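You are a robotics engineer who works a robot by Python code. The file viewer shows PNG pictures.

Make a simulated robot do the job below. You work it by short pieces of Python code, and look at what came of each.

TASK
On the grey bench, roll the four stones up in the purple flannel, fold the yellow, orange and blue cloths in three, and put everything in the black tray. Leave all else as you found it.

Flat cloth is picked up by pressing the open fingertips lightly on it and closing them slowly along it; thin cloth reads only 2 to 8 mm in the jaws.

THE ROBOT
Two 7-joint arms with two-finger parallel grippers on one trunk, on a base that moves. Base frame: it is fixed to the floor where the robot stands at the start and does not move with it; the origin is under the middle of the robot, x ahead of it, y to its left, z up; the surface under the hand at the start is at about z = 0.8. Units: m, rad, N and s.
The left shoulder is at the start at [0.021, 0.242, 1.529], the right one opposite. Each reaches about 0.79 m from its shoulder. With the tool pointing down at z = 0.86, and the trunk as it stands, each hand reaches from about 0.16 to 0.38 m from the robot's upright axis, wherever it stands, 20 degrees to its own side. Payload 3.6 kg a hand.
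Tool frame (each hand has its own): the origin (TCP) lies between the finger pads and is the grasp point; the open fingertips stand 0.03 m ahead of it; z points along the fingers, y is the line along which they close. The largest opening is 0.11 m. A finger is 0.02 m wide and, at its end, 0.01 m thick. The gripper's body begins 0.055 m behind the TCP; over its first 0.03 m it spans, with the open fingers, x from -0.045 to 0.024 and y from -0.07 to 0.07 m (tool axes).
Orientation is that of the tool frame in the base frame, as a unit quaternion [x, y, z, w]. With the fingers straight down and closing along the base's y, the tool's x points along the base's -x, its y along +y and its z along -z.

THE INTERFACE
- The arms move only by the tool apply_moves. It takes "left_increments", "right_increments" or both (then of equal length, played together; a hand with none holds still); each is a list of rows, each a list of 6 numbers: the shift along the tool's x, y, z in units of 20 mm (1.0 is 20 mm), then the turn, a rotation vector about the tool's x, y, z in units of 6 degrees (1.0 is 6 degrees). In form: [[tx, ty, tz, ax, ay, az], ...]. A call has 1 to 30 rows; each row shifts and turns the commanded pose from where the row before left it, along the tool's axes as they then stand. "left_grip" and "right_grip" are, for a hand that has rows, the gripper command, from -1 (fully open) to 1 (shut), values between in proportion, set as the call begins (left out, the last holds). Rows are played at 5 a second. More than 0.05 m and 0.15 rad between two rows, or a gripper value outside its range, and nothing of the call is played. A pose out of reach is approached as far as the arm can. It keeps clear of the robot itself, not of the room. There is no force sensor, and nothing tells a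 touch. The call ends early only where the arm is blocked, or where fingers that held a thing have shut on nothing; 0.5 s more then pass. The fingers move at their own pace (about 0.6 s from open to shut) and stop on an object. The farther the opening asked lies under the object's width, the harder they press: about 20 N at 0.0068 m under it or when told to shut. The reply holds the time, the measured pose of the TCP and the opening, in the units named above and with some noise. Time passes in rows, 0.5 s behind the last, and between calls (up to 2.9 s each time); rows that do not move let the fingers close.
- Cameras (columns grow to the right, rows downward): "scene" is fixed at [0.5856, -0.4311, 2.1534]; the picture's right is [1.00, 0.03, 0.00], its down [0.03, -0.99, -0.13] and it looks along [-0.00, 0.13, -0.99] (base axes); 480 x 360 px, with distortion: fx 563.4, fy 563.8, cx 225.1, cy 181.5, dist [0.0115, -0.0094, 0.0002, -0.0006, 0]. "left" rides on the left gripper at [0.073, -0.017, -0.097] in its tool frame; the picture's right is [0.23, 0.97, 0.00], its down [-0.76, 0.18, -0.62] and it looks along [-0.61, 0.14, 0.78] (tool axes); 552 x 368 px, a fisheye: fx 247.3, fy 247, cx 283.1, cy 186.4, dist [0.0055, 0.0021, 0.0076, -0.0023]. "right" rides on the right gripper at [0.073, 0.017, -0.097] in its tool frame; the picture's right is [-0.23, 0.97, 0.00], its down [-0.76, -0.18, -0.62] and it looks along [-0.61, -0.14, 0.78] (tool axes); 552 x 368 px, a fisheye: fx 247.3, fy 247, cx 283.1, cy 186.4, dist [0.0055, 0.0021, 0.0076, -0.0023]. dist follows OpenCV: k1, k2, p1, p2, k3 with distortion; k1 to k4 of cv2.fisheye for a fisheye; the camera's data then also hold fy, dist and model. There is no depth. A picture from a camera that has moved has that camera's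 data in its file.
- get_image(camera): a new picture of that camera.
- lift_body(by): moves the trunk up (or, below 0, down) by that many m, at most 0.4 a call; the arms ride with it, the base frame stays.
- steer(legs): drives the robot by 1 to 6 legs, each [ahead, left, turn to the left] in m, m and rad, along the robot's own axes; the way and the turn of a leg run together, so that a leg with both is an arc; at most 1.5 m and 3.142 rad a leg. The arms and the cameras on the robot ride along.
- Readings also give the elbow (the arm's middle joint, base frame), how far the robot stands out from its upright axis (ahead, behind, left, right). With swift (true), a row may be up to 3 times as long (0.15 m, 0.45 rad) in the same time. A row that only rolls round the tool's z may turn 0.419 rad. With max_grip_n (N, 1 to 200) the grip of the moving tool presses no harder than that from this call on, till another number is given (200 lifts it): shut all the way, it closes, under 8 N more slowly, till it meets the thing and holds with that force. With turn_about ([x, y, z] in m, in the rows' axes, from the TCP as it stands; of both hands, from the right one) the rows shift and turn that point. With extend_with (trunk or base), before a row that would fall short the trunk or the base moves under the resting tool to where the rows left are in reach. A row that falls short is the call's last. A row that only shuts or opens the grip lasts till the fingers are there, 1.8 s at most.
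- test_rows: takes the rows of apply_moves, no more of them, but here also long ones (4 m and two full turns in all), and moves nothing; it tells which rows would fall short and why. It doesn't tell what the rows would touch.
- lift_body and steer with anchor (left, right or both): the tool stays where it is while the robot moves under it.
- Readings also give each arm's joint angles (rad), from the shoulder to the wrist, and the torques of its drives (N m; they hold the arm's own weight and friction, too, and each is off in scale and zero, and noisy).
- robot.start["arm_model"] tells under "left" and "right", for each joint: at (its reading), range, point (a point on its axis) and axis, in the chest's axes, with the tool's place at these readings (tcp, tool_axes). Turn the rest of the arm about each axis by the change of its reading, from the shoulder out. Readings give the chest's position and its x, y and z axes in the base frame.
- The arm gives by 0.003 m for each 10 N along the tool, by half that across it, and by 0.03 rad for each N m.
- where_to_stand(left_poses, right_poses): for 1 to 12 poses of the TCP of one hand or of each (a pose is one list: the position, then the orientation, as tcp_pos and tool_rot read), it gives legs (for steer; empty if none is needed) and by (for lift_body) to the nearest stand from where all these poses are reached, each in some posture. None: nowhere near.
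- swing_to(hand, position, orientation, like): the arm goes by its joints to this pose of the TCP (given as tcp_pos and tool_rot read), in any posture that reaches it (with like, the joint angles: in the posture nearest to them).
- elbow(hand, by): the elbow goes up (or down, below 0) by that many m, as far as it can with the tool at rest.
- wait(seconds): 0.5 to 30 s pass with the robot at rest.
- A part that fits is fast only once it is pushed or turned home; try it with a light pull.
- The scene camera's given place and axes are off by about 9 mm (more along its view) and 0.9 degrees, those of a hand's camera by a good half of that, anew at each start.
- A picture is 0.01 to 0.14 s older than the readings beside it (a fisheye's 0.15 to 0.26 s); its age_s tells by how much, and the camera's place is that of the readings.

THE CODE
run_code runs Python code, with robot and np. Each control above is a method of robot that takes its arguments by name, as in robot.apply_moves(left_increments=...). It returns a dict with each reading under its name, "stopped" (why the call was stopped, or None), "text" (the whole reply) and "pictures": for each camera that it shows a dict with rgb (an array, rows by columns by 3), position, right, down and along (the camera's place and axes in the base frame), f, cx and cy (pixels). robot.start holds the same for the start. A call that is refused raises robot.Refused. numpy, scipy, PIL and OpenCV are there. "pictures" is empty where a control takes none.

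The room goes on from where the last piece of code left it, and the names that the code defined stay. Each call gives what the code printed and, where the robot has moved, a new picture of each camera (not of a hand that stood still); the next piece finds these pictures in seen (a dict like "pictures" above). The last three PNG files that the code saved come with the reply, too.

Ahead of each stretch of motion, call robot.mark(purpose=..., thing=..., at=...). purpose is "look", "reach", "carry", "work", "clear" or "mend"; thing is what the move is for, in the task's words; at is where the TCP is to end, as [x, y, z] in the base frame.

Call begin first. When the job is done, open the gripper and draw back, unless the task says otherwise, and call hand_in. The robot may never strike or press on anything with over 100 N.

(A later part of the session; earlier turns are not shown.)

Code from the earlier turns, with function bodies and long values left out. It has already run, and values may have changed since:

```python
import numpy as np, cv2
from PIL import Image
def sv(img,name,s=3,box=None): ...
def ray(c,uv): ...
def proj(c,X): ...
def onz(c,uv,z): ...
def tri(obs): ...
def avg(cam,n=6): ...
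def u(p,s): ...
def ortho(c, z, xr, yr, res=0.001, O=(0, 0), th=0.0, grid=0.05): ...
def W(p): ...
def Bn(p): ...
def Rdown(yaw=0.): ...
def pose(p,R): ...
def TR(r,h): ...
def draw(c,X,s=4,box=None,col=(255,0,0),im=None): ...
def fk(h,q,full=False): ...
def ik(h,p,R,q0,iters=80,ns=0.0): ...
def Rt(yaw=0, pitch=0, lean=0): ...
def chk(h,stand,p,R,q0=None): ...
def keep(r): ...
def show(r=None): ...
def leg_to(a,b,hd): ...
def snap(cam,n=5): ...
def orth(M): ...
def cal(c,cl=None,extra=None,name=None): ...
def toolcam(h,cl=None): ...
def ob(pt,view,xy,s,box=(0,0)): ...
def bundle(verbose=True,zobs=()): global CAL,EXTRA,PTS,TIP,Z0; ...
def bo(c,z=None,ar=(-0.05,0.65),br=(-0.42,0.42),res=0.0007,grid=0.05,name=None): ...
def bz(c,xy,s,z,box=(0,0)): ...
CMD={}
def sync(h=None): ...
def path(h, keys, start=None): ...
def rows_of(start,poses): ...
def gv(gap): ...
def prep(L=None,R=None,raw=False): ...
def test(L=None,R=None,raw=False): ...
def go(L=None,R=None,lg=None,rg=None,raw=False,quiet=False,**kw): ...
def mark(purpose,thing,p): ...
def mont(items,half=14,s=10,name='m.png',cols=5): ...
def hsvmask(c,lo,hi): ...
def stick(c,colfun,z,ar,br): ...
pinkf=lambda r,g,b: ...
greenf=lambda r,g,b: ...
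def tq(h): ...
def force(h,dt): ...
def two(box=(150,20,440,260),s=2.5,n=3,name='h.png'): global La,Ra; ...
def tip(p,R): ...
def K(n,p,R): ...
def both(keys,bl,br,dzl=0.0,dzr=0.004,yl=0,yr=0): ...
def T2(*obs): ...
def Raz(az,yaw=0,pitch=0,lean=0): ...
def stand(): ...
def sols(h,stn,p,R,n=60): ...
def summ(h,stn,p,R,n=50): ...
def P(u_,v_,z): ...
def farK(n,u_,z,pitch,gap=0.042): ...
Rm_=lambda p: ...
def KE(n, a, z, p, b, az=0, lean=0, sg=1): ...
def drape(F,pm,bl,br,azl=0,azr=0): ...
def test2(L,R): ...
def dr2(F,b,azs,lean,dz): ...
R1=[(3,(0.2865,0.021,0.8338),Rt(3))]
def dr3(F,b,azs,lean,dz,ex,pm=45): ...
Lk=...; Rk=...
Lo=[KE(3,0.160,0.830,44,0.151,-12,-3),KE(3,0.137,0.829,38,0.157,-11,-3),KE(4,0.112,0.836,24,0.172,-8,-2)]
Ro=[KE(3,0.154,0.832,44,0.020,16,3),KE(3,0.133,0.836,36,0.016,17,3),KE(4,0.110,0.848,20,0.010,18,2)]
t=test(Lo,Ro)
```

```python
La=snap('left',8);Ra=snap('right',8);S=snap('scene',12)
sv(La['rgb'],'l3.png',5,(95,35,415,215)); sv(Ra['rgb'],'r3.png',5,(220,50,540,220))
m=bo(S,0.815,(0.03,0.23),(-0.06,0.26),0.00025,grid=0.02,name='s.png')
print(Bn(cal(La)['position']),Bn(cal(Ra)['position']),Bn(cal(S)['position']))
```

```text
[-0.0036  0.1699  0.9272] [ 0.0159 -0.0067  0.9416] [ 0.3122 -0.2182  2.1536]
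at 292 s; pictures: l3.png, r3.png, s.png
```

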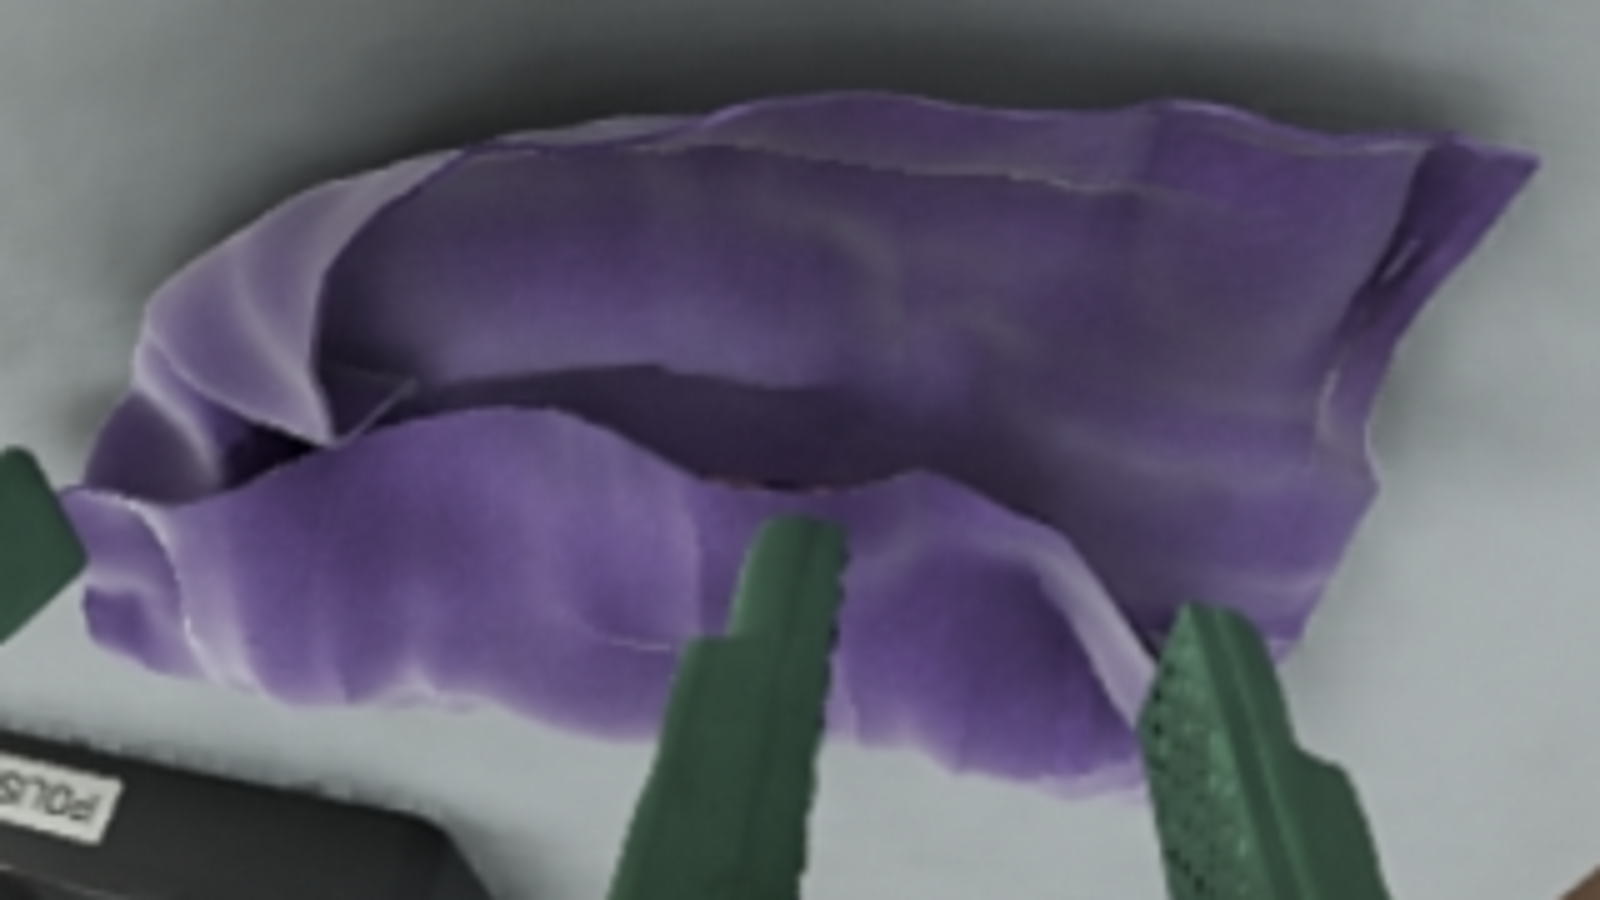

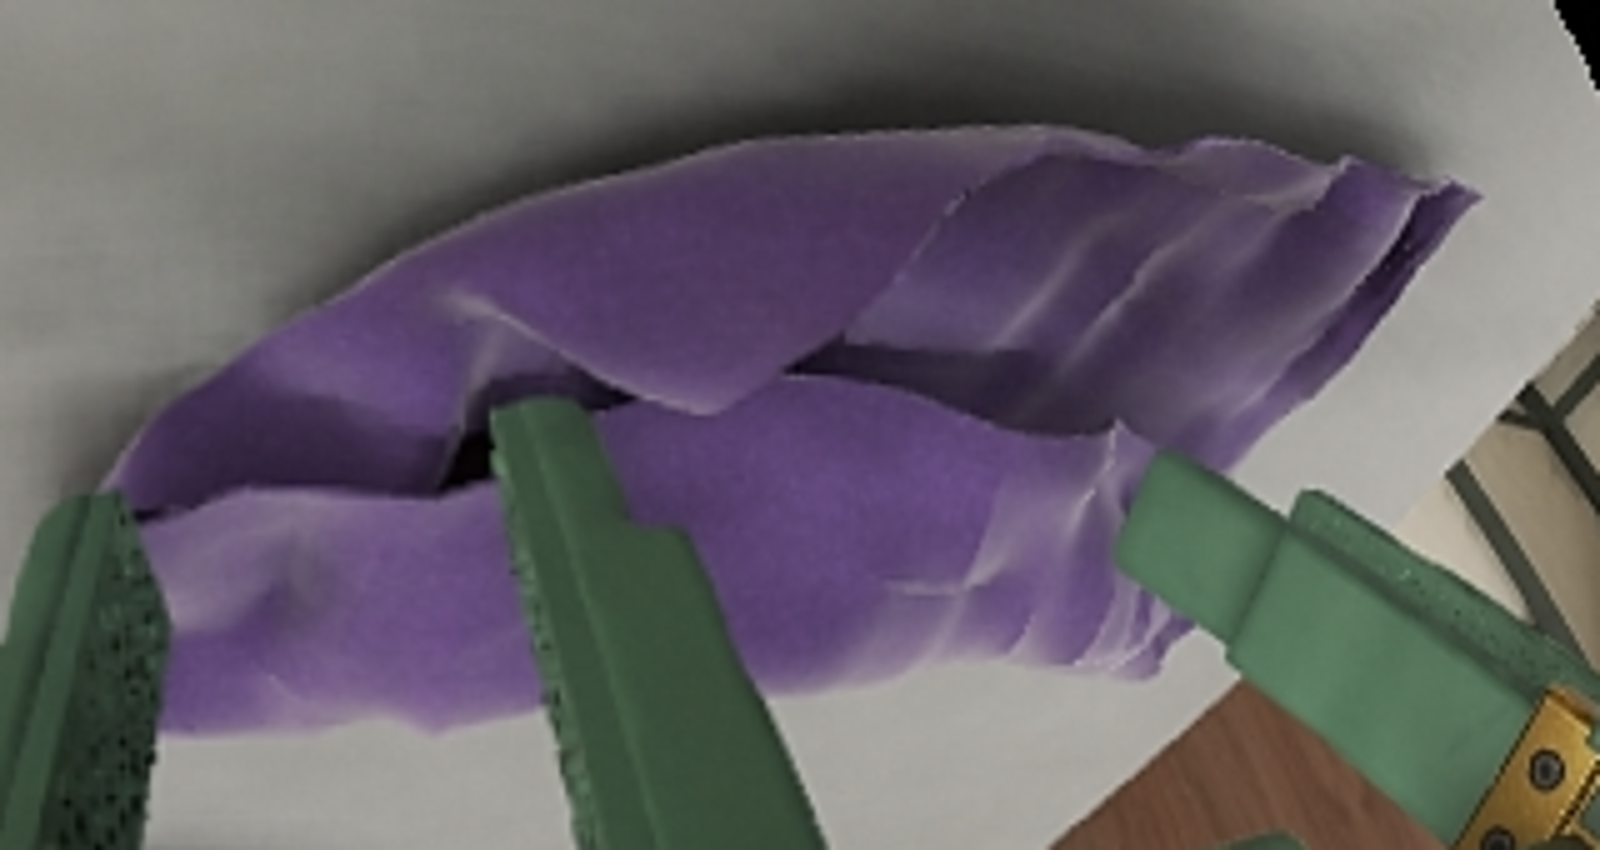

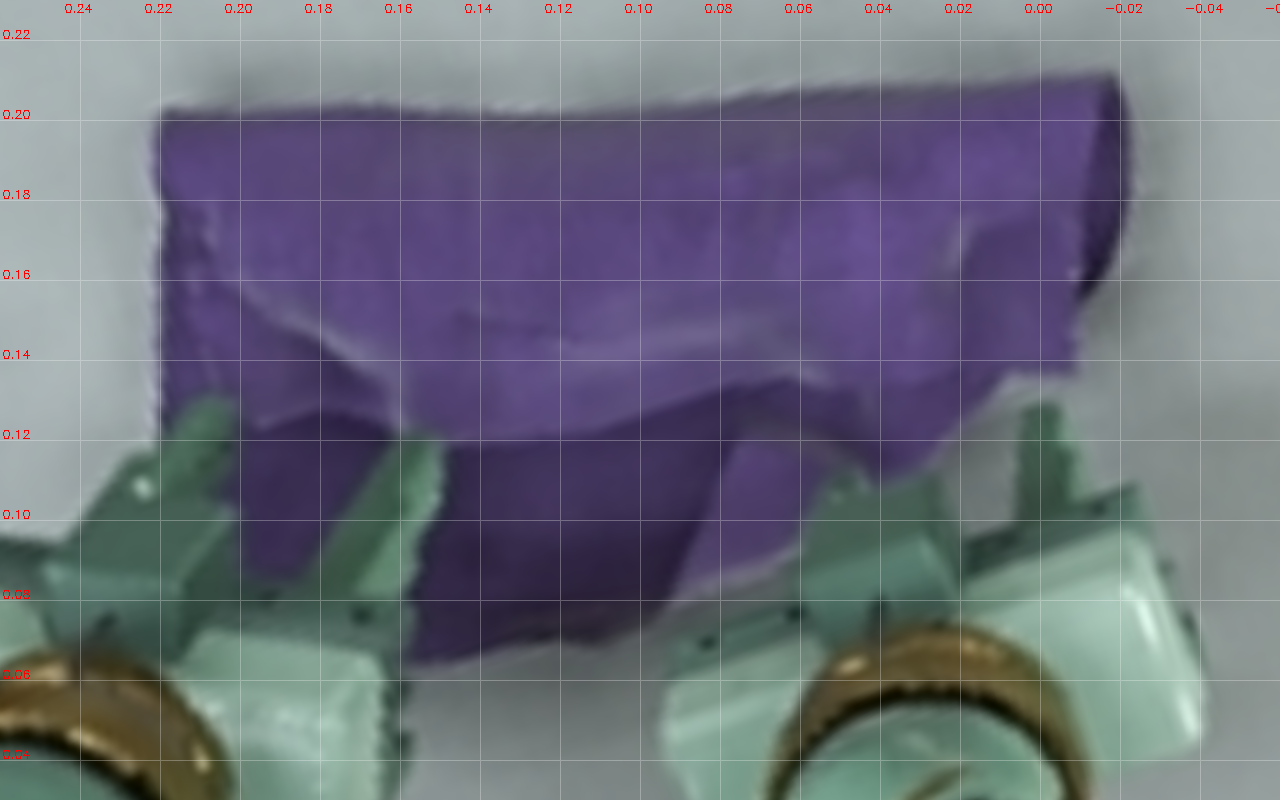

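```python
oL=(95,35);oR=(220,50)
for nm,pl,pr_ in[('near-left corner',(1538,158),(1480,197)),('edge kink',(1165,100),(1345,157)),('edge 1425',(1428,143),(1425,193)),('tri peak',(335,445),(712,413)),('hem peak',(920,470),(1118,425)),('hem dip',(520,408),(810,373)),('ridge',(655,365),(850,340)),('line end',(1100,188),(1280,205))]:
    print(nm,T2((La,pl,5,oL),(Ra,pr_,5,oR)))
def ray_a(c,xy,s,o,a):
    p0=bz(c,[xy],s,0.80,o)[0] if np.ndim(bz(c,[xy],s,0.80,o))>1 else bz(c,[xy],s,0.80,o)
    C=Bn(cal(c)['position']); k=(a-C[0])/(p0[0]-C[0]); return (C+k*(p0-C)).round(4)
for xy in[(860,92),(860,155),(860,390),(760,490),(1000,105),(1000,175),(1050,530)]:
    print(xy,[np.round(bz(La,[xy],5,z,oL),3).tolist() for z in(0.803,0.815,0.83)])
```

```text
near-left corner (array([0.0623, 0.2211, 0.8121]), [0.0022, 0.0022])
edge kink (array([0.0665, 0.1809, 0.8097]), [0.0019, 0.0019])
edge 1425 (array([0.067 , 0.2104, 0.808 ]), [0.0028, 0.0028])
tri peak (array([0.1236, 0.0724, 0.8242]), [0.0023, 0.0023])
hem peak (array([0.125 , 0.1581, 0.8174]), [0.0027, 0.0027])
hem dip (array([0.128 , 0.0966, 0.8098]), [0.0018, 0.0018])
ridge (array([0.1324, 0.1131, 0.7946]), [0.0022, 0.0022])
line end (array([0.0805, 0.1758, 0.8076]), [0.0015, 0.0015])
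(860, 92) [[[0.072, 0.147, 0.803]], [[0.065, 0.149, 0.815]], [[0.056, 0.152, 0.83]]]
(860, 155) [[[0.081, 0.147, 0.803]], [[0.073, 0.149, 0.815]], [[0.063, 0.152, 0.83]]]
(860, 390) [[[0.122, 0.147, 0.803]], [[0.11, 0.15, 0.815]], [[0.094, 0.152, 0.83]]]
(760, 490) [[[0.147, 0.131, 0.803]], [[0.132, 0.135, 0.815]], [[0.114, 0.14, 0.83]]]
(1000, 105) [[[0.072, 0.163, 0.803]], [[0.065, 0.164, 0.815]], [[0.056, 0.165, 0.83]]]
(1000, 175) [[[0.082, 0.164, 0.803]], [[0.074, 0.165, 0.815]], [[0.063, 0.165, 0.83]]]
(1050, 530) [[[0.147, 0.177, 0.803]], [[0.133, 0.177, 0.815]], [[0.114, 0.176, 0.83]]]
at 292 s; pictures: none, as the robot has not moved
```

```python
Rs=Raz(0,-90,6)
def nearK(n,a,z,b=0.101,g=0.02,R_=Rs):
    # a,z: lowest (outer) edge of the near fingertip
    return (n,np.array([a,b,z])+(g/2+0.01)*R_[:,1]-0.03*R_[:,2],R_)
Lk=[(6,(0.112,0.15,0.880),Raz(-4,-36,14)),(8,(0.119,0.103,0.870),Rs),nearK(4,0.1035,0.7995)]
Rk=[(6,(0.105,-0.015,0.884),Raz(16,0,14,4)),(8,(0.10,-0.035,0.884),Raz(14,0,8,6))]
print(Lk[-1][1])
t=test(Lk,Rk)
if 'every row' in t:
    mark('work','purple flannel, snug the first turn',Lk[-1][1])
    r=go(Lk[:2],Rk,lg=0.02)
    two((60,0,500,280),2.0); S=snap('scene',6)
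    m=bo(S,0.803,(-0.0,0.30),(-0.1,0.33),0.0005,name='s.png')
    m=bo(La,0.815,(0.03,0.23),(-0.04,0.22),0.0003,grid=0.02,name='l.png')
```

```text
[0.1203 0.101  0.8314]
TEST every row is in reach
left at [0.1198 0.1049 0.869 ] err mm [ 0.8  1.9 -1. ] deg [ 0.1 -0.1  0.1] gap 0.0205
right at [ 0.0996 -0.0342  0.8834] err mm [-0.4  0.8 -0.6] deg [-0.1 -0.2  0.2] gap 0.0396
left B [0.1198 0.1049 0.869 ] z [ 0.105  0.001 -0.994] y [0.994 0.002 0.105] gap 0.0205 q [0.59, 0.15, -1.15, 1.73, 1.2, -2.18, 0.4] elb [-0.01  0.37  1.02]
right B [ 0.0996 -0.0342  0.8834] z [ 0.112  0.133 -0.985] y [-0.258  0.961  0.1  ] gap 0.0396 q [-0.01, 0.09, -0.32, 2.12, 2.41, 2.36, 2.39] elb [-0.18 -0.15  0.98]
t 295.0 base [-0.219  0.108] -0.4 chest z 1.289 out [0.39, 0.3, 0.32, 0.32] stopped None
at 295 s; pictures: scene, right, left, h.png, s.png, l.png
```

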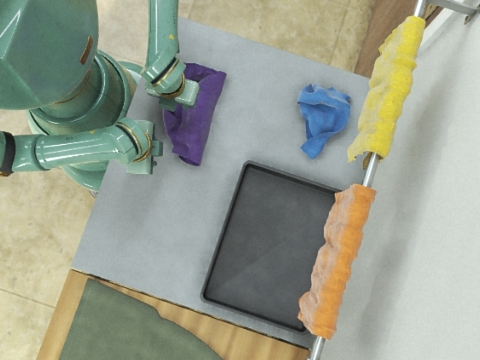

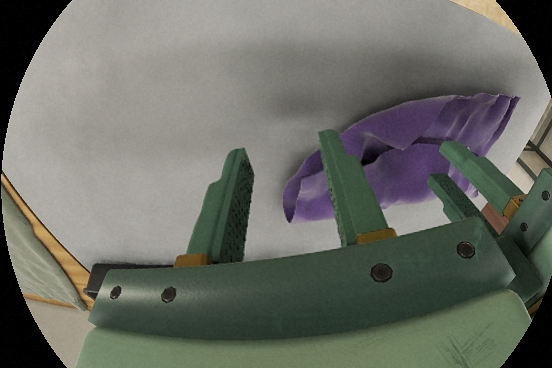

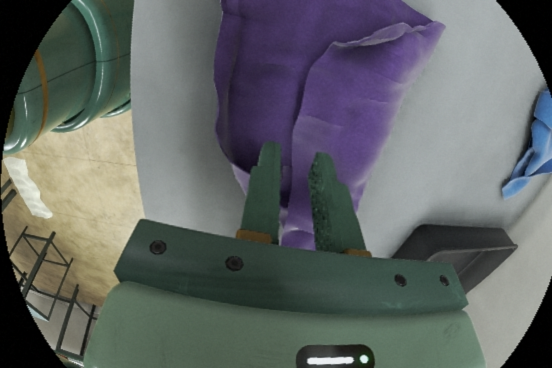

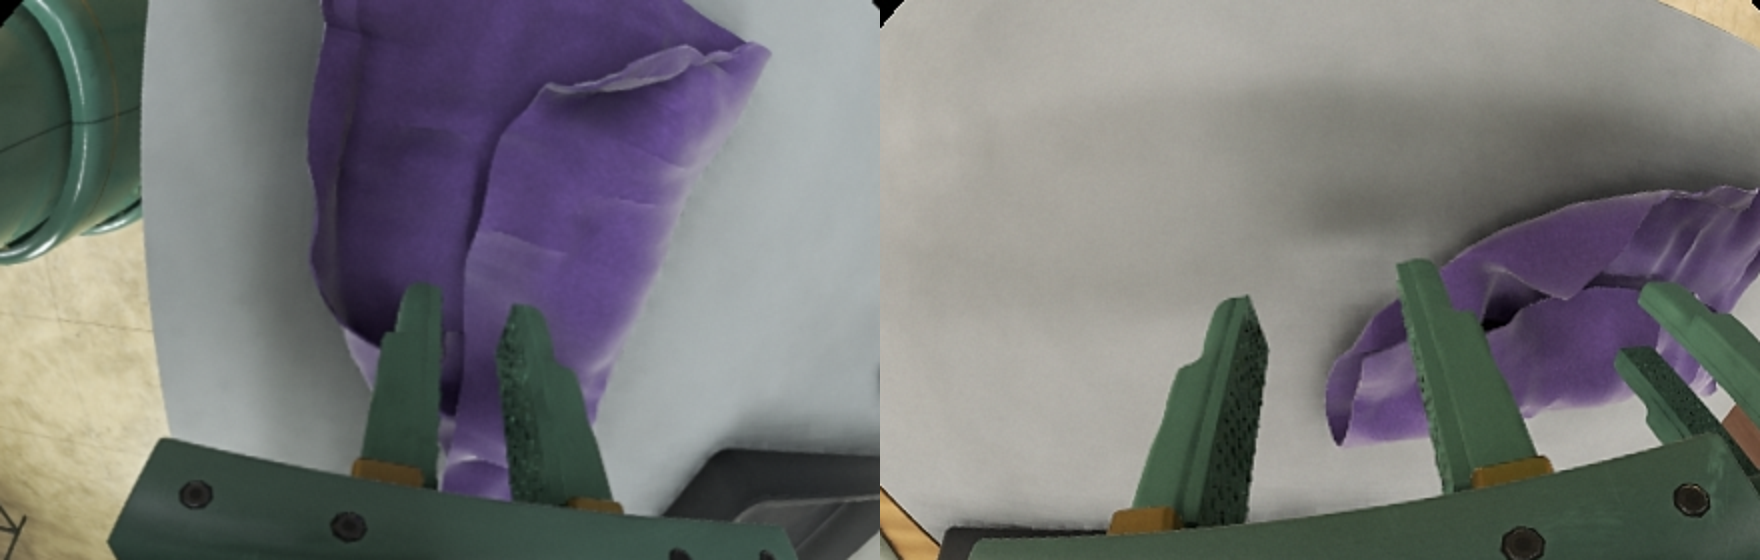

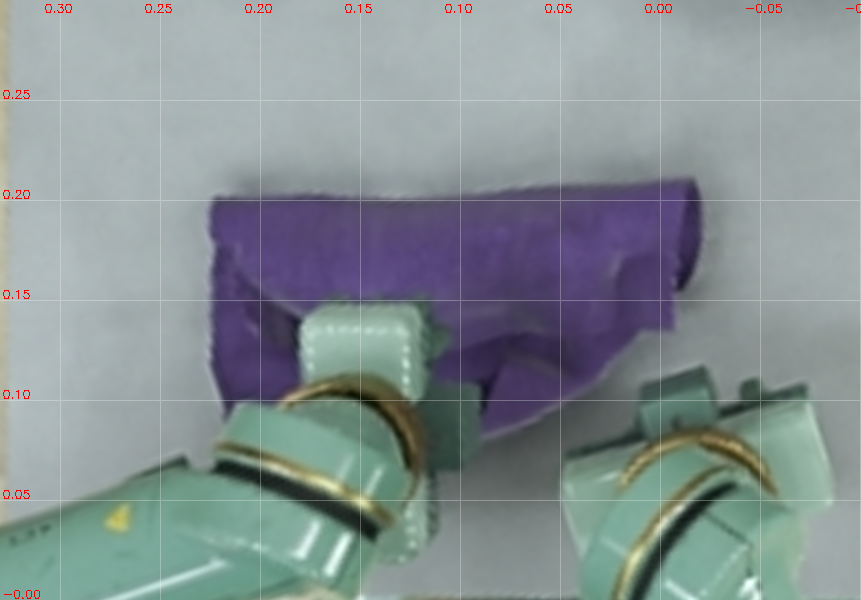

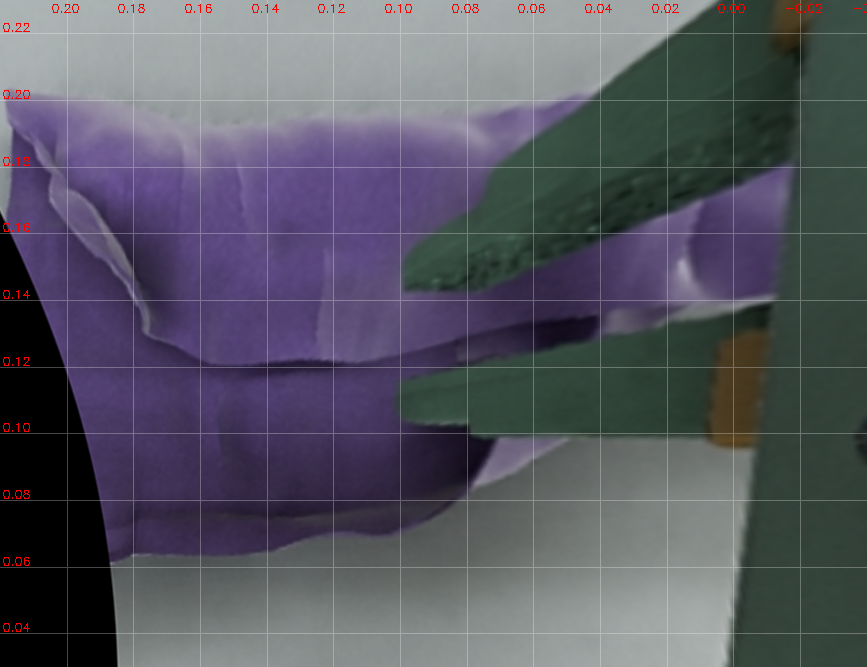

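```python
r=go([nearK(5,0.1025,0.7998)],None,quiet=True)
two((60,0,552,280),1.9); S=snap('scene',6)
m=bo(La,0.815,(0.03,0.23),(-0.04,0.22),0.0003,grid=0.02,name='l.png')
```

```text
left at [0.1203 0.1025 0.8317] err mm [ 1.   1.5 -0. ] deg [ 0.1 -0.1  0.1] gap 0.0204
at 296 s; pictures: scene, left, h.png, l.png
```

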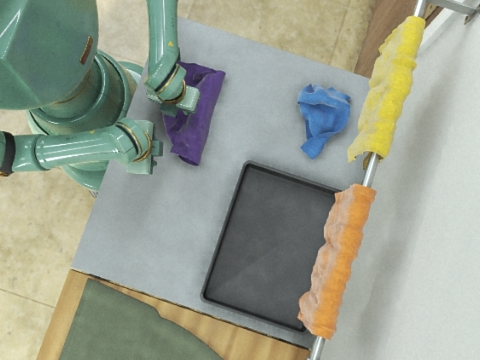

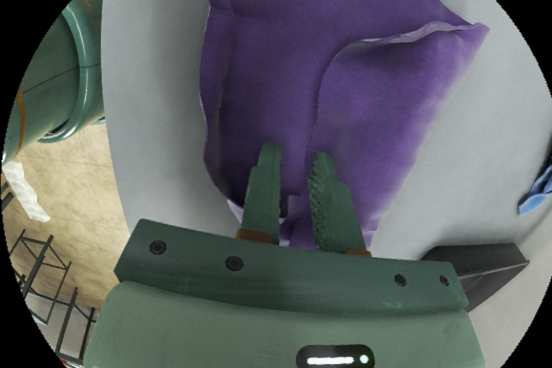

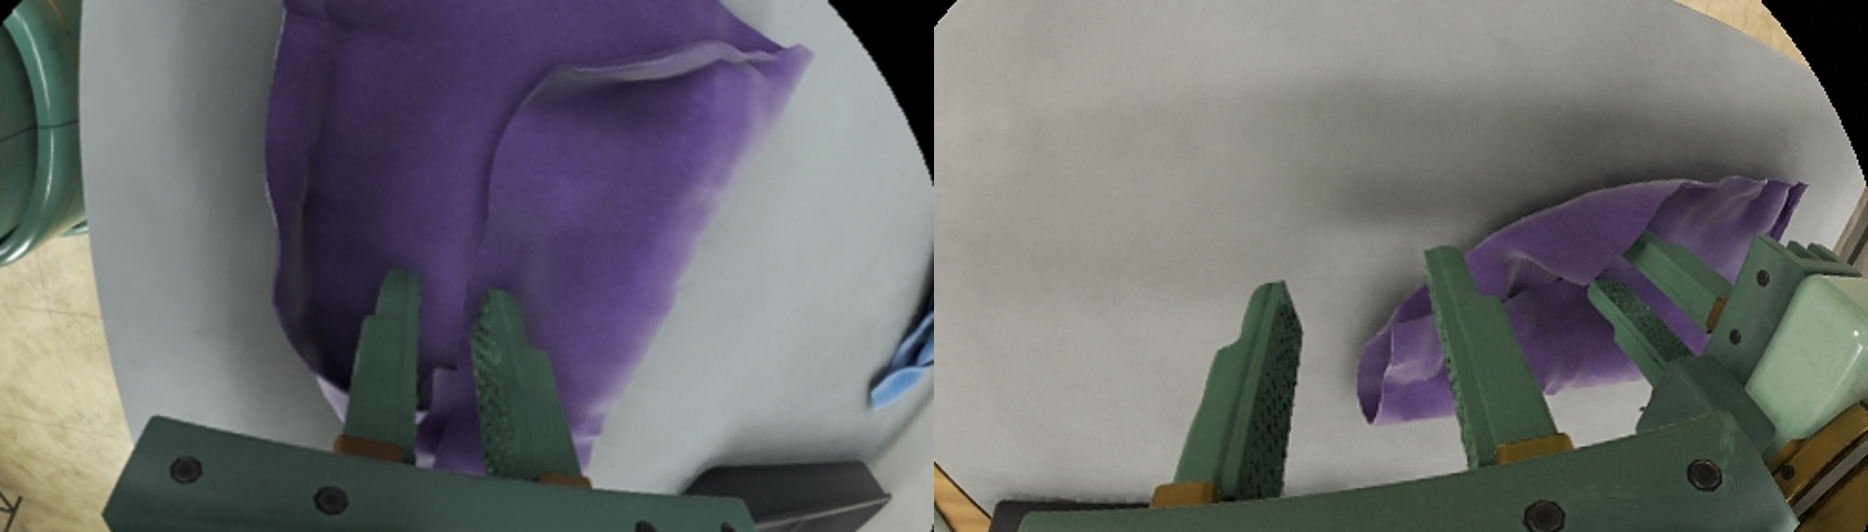

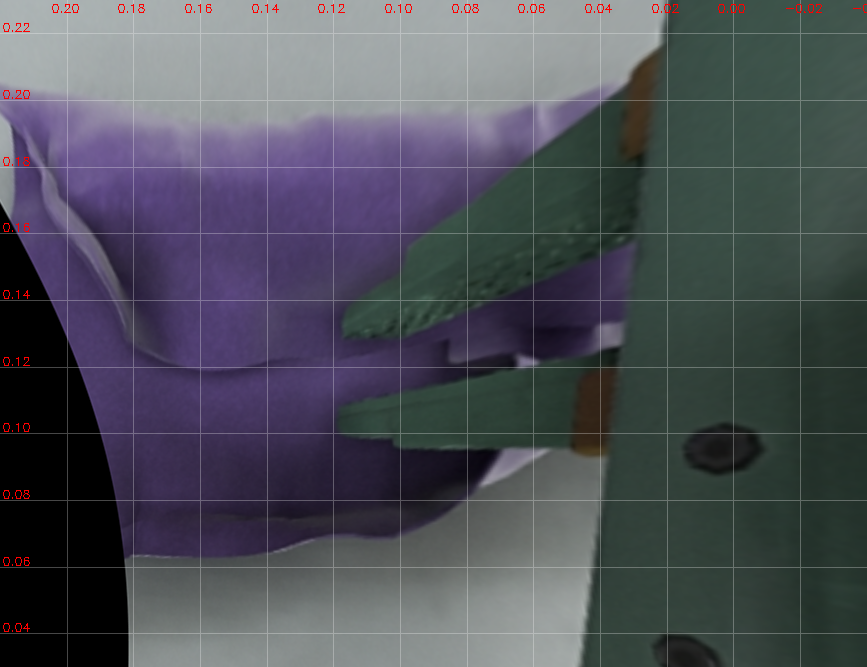

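```python
r=go([nearK(1,0.1025,0.7990)],None,quiet=True)
r=go([(1,None,None)],None,lg=0.034,quiet=True)
La=snap('left',3); m1=bo(La,0.808,(0.03,0.23),(0.02,0.22),0.0003,grid=0.02)
r=go([(1,None,None)],None,lg=0.046,quiet=True)
two((60,0,552,280),1.9); S=snap('scene',6)
m2=bo(La,0.808,(0.03,0.23),(0.02,0.22),0.0003,grid=0.02)
Image.fromarray(np.hstack([m1,m2])).save('l.png')
m=bo(S,0.803,(-0.0,0.30),(-0.1,0.33),0.0005,name='s.png')
```

```text
left at [0.1204 0.1025 0.8315] err mm [1.2 1.5 0.6] deg [ 0.  -0.1  0.1] gap 0.0205
left at [0.1203 0.1021 0.8321] err mm [1.1 1.1 1.2] deg [-0.   0.   0.1] gap 0.0338
left at [0.1211 0.1024 0.8324] err mm [1.8 1.4 1.5] deg [0.  0.1 0. ] gap 0.0449
at 298 s; pictures: scene, left, h.png, l.png, s.png
```

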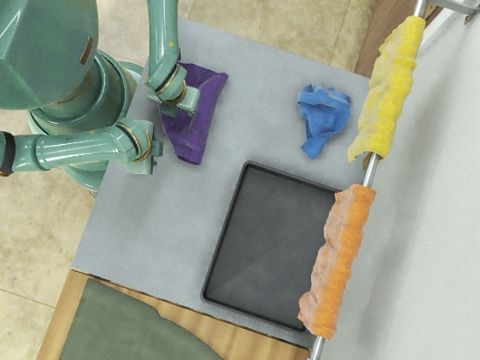

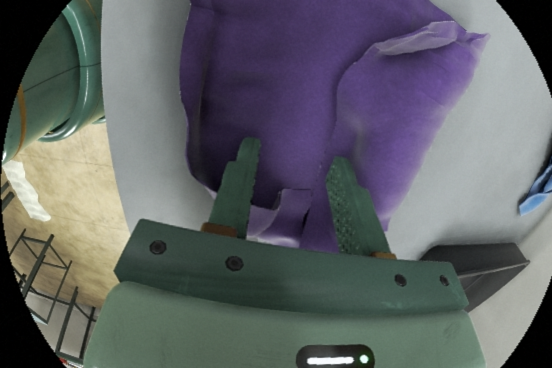

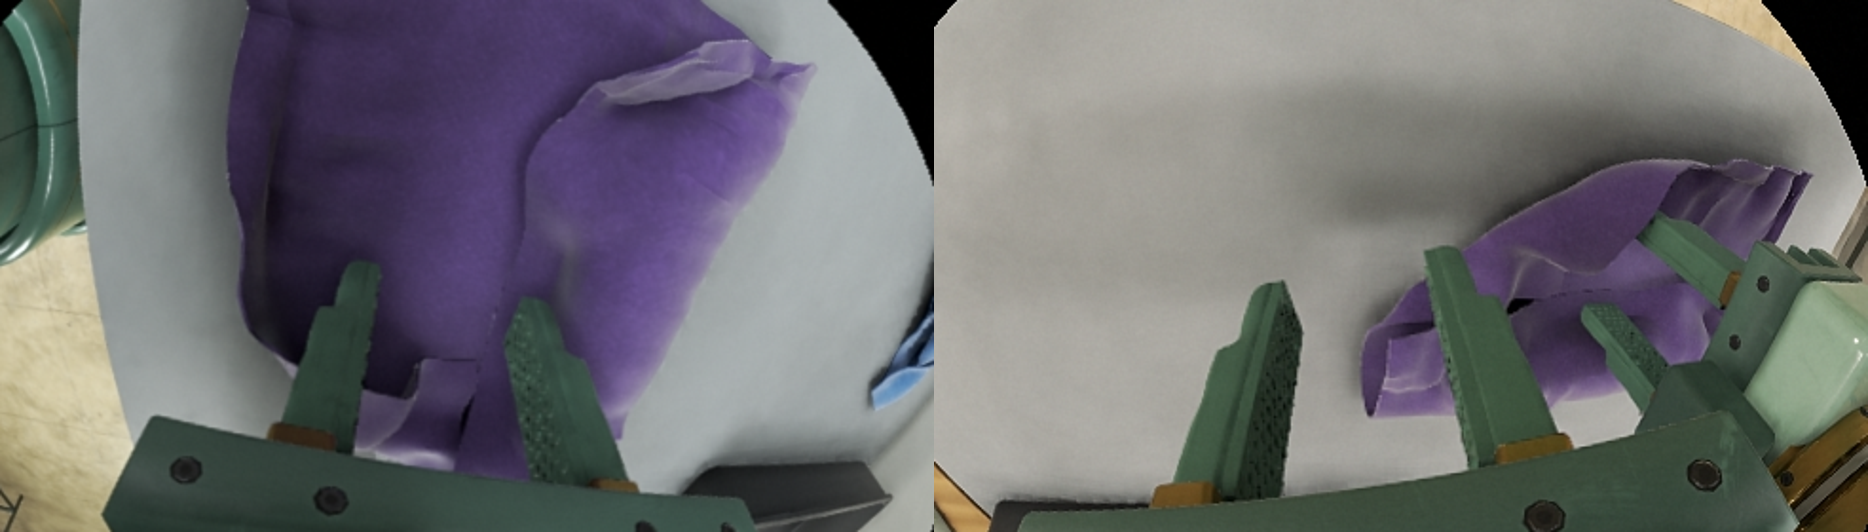

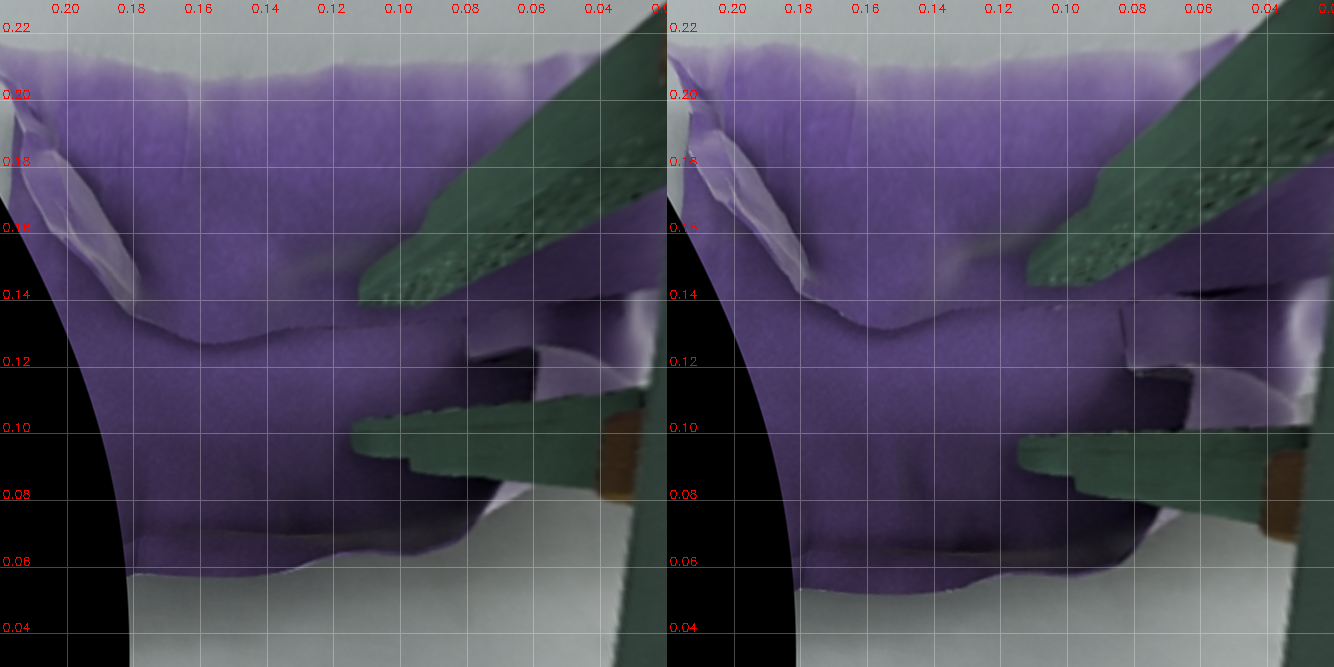

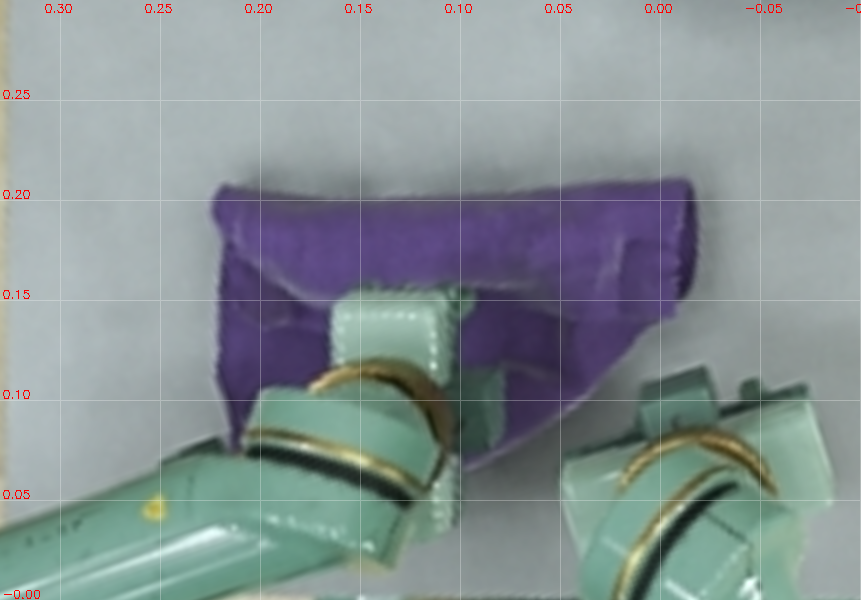

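```python
r=go([nearK(1,0.1025,0.7994)],None,lg=0.058,quiet=True)
two((60,0,552,280),1.9); S=snap('scene',6)
m2=bo(La,0.808,(0.03,0.23),(0.02,0.22),0.0003,grid=0.02,name='l.png')
m=bo(S,0.803,(-0.0,0.30),(-0.1,0.33),0.0005,name='s.png')
```

```text
left at [0.1197 0.1021 0.8329] err mm [0.5 1.1 1.6] deg [-0.1  0.3  0. ] gap 0.0558
at 299 s; pictures: scene, left, h.png, l.png, s.png
```

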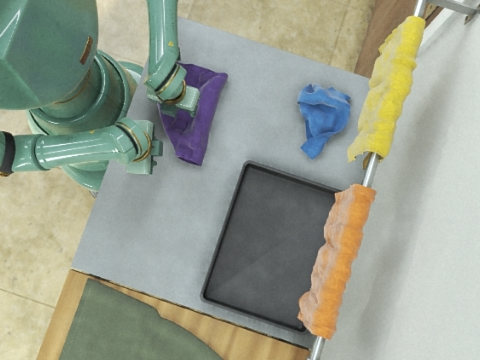

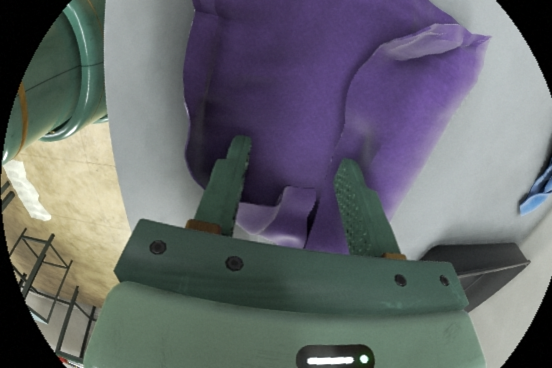

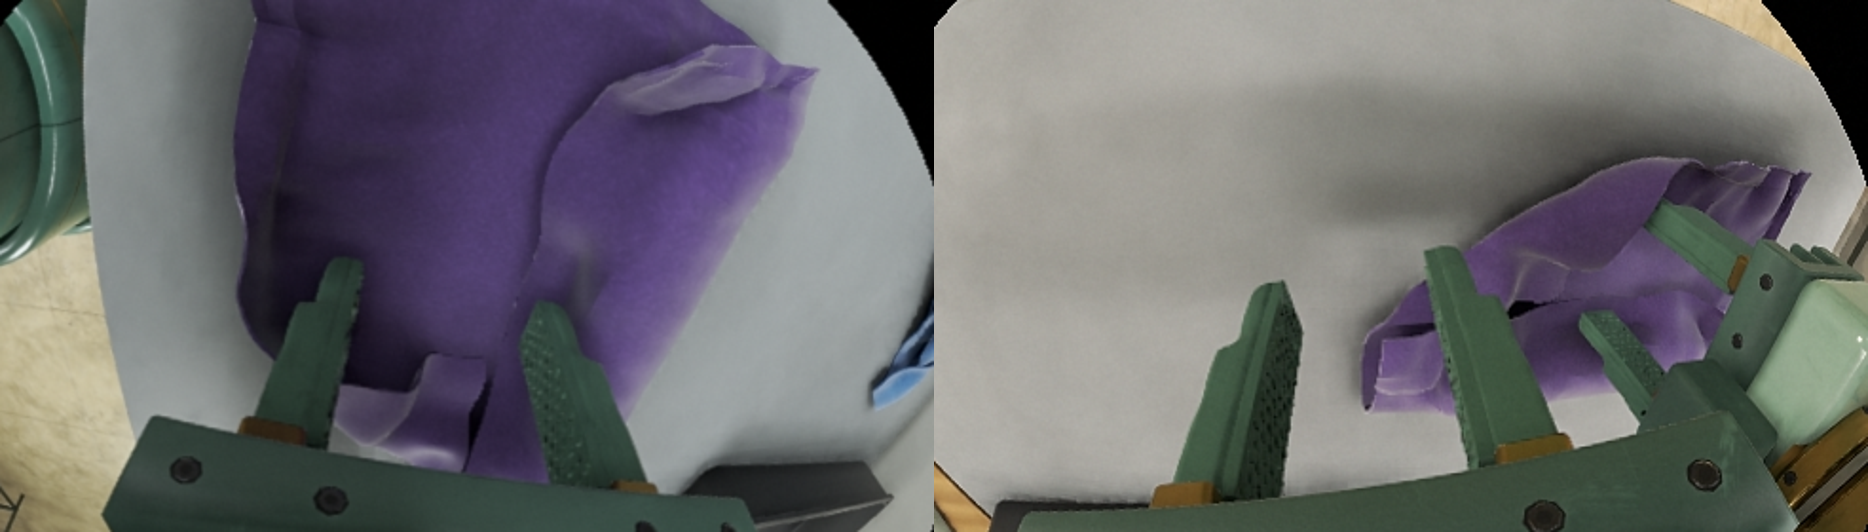

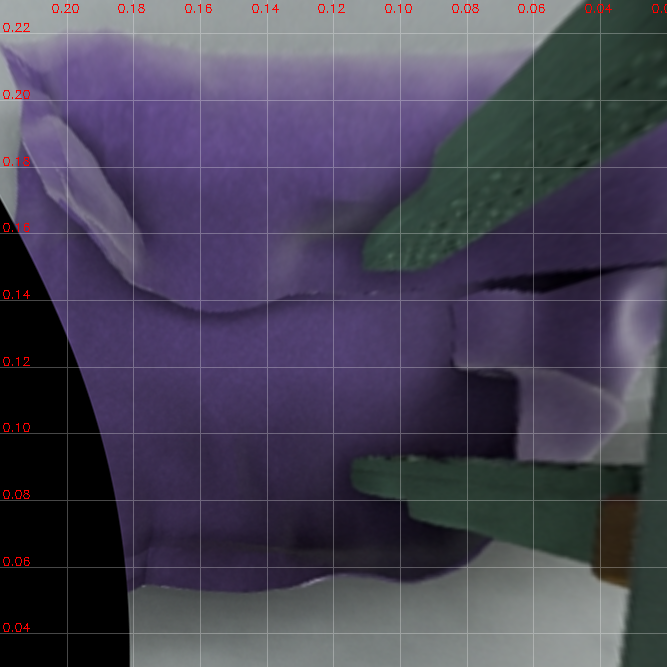

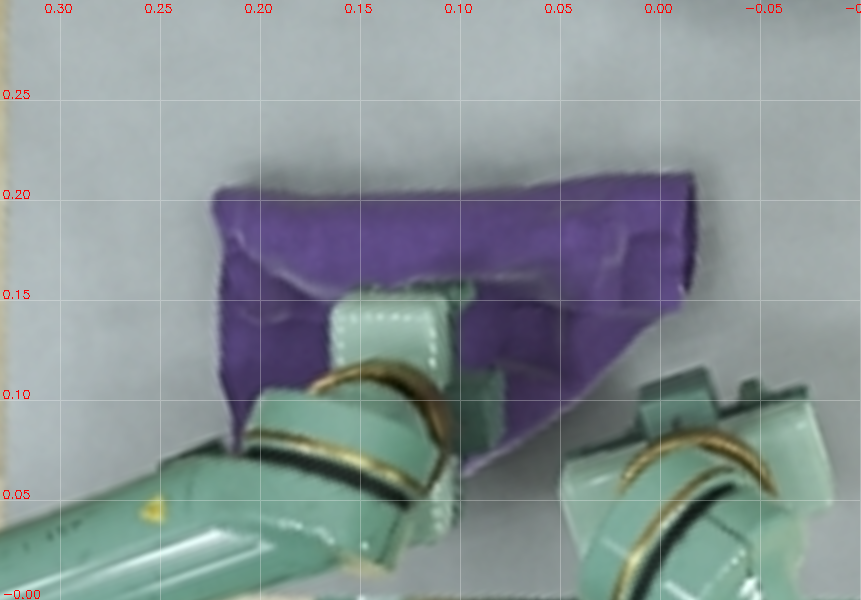

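```python
p0=CMD['left'][0]
r=go([(3,p0+[0.0,0,0.022],Rs)],None,quiet=True)
r=go([(3,(0.118,0.101,0.846),Raz(0,-90,3))],None,lg=0.012,quiet=True)
two((60,0,552,280),1.9); S=snap('scene',6)
m2=bo(La,0.808,(0.03,0.23),(0.02,0.22),0.0003,grid=0.02,name='l.png')
m=bo(S,0.803,(-0.0,0.30),(-0.1,0.33),0.0005,name='s.png')
```

```text
left at [0.1208 0.1026 0.8523] err mm [ 1.5  1.6 -1. ] deg [0.  0.1 0.1] gap 0.0578
left at [0.1187 0.1021 0.8452] err mm [ 0.7  1.1 -0.8] deg [-0.2  0.   0.1] gap 0.012
at 300 s; pictures: scene, left, h.png, l.png, s.png
```

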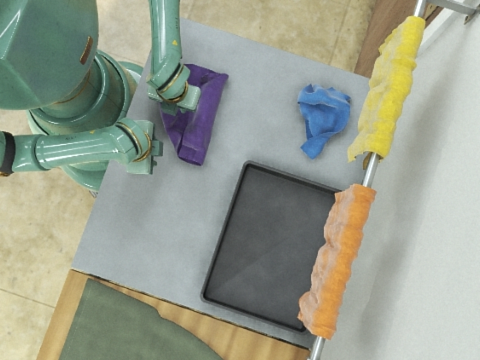

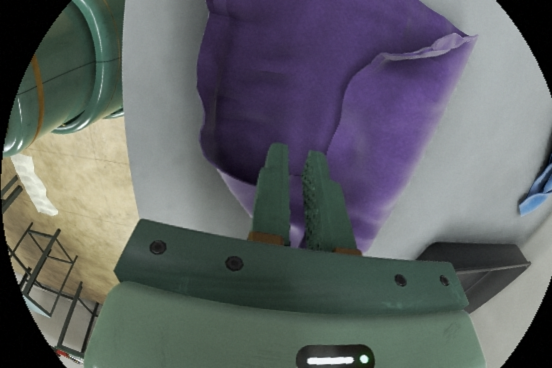

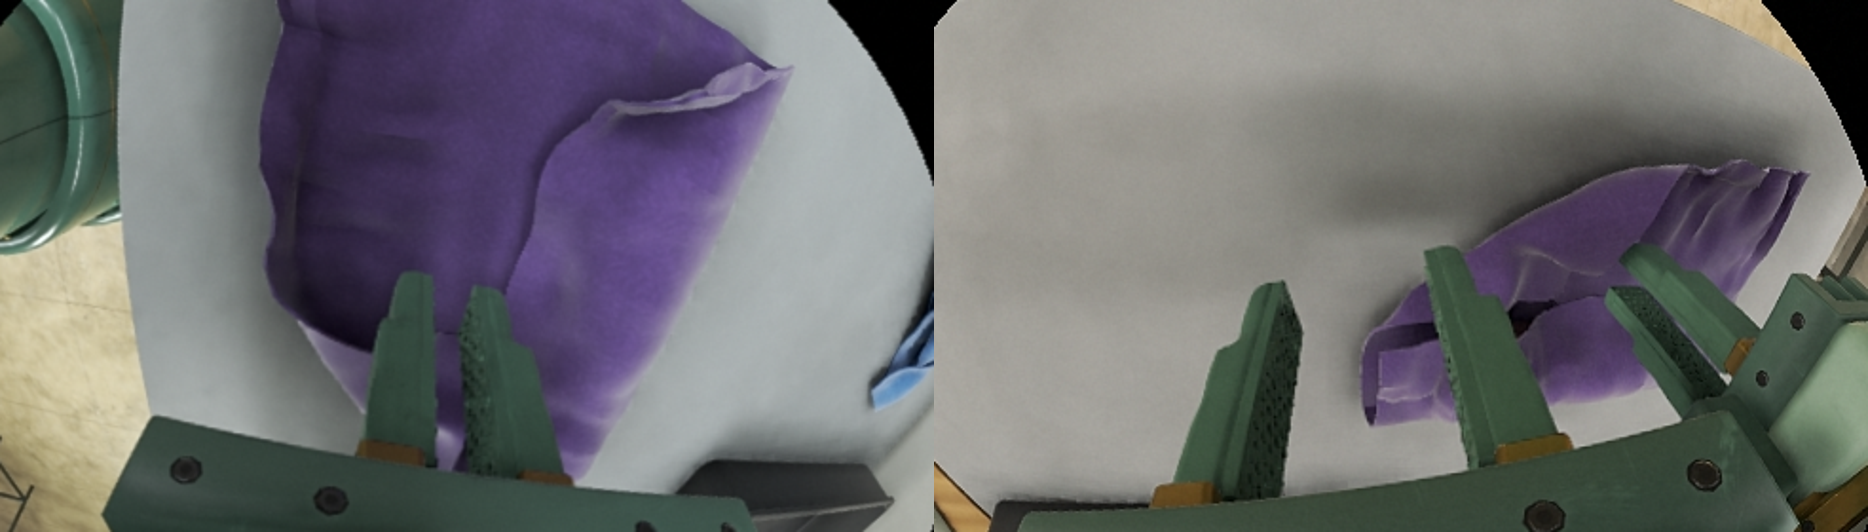

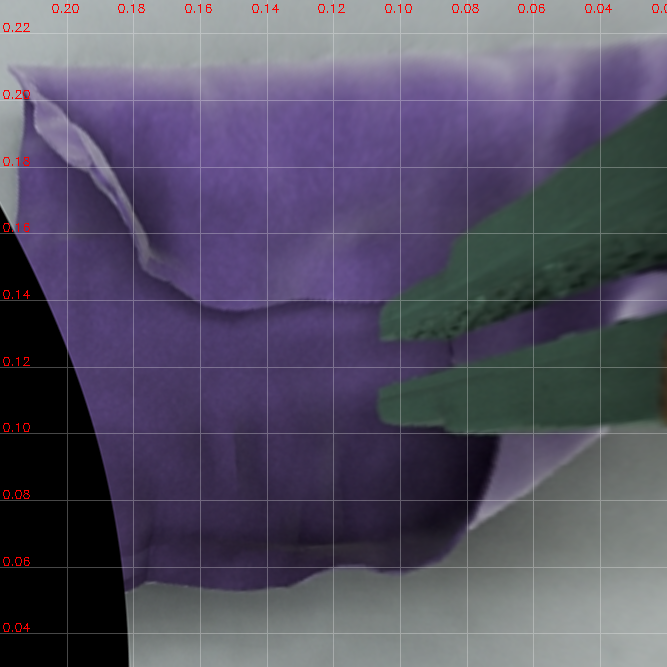

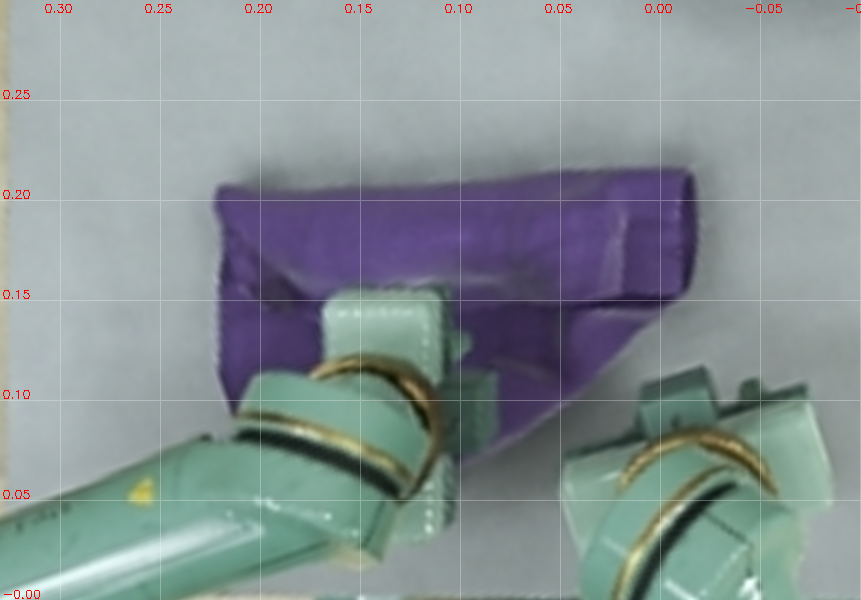

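```python
R0_=Raz(0,-90,0.5)
r=go([(3,(0.1175,0.101,0.8316),R0_),(6,(0.1435,0.101,0.8316),R0_)],None,quiet=True)
two((60,0,552,280),1.9); S=snap('scene',6)
m2=bo(La,0.808,(0.03,0.25),(0.02,0.22),0.0003,grid=0.02,name='l.png')
m=bo(S,0.803,(-0.0,0.30),(-0.1,0.33),0.0005,name='s.png')
```

```text
left at [0.1437 0.1027 0.8304] err mm [ 0.2  1.7 -1.2] deg [-0.1 -0.   0.1] gap 0.0118
at 303 s; pictures: scene, left, h.png, l.png, s.png
```

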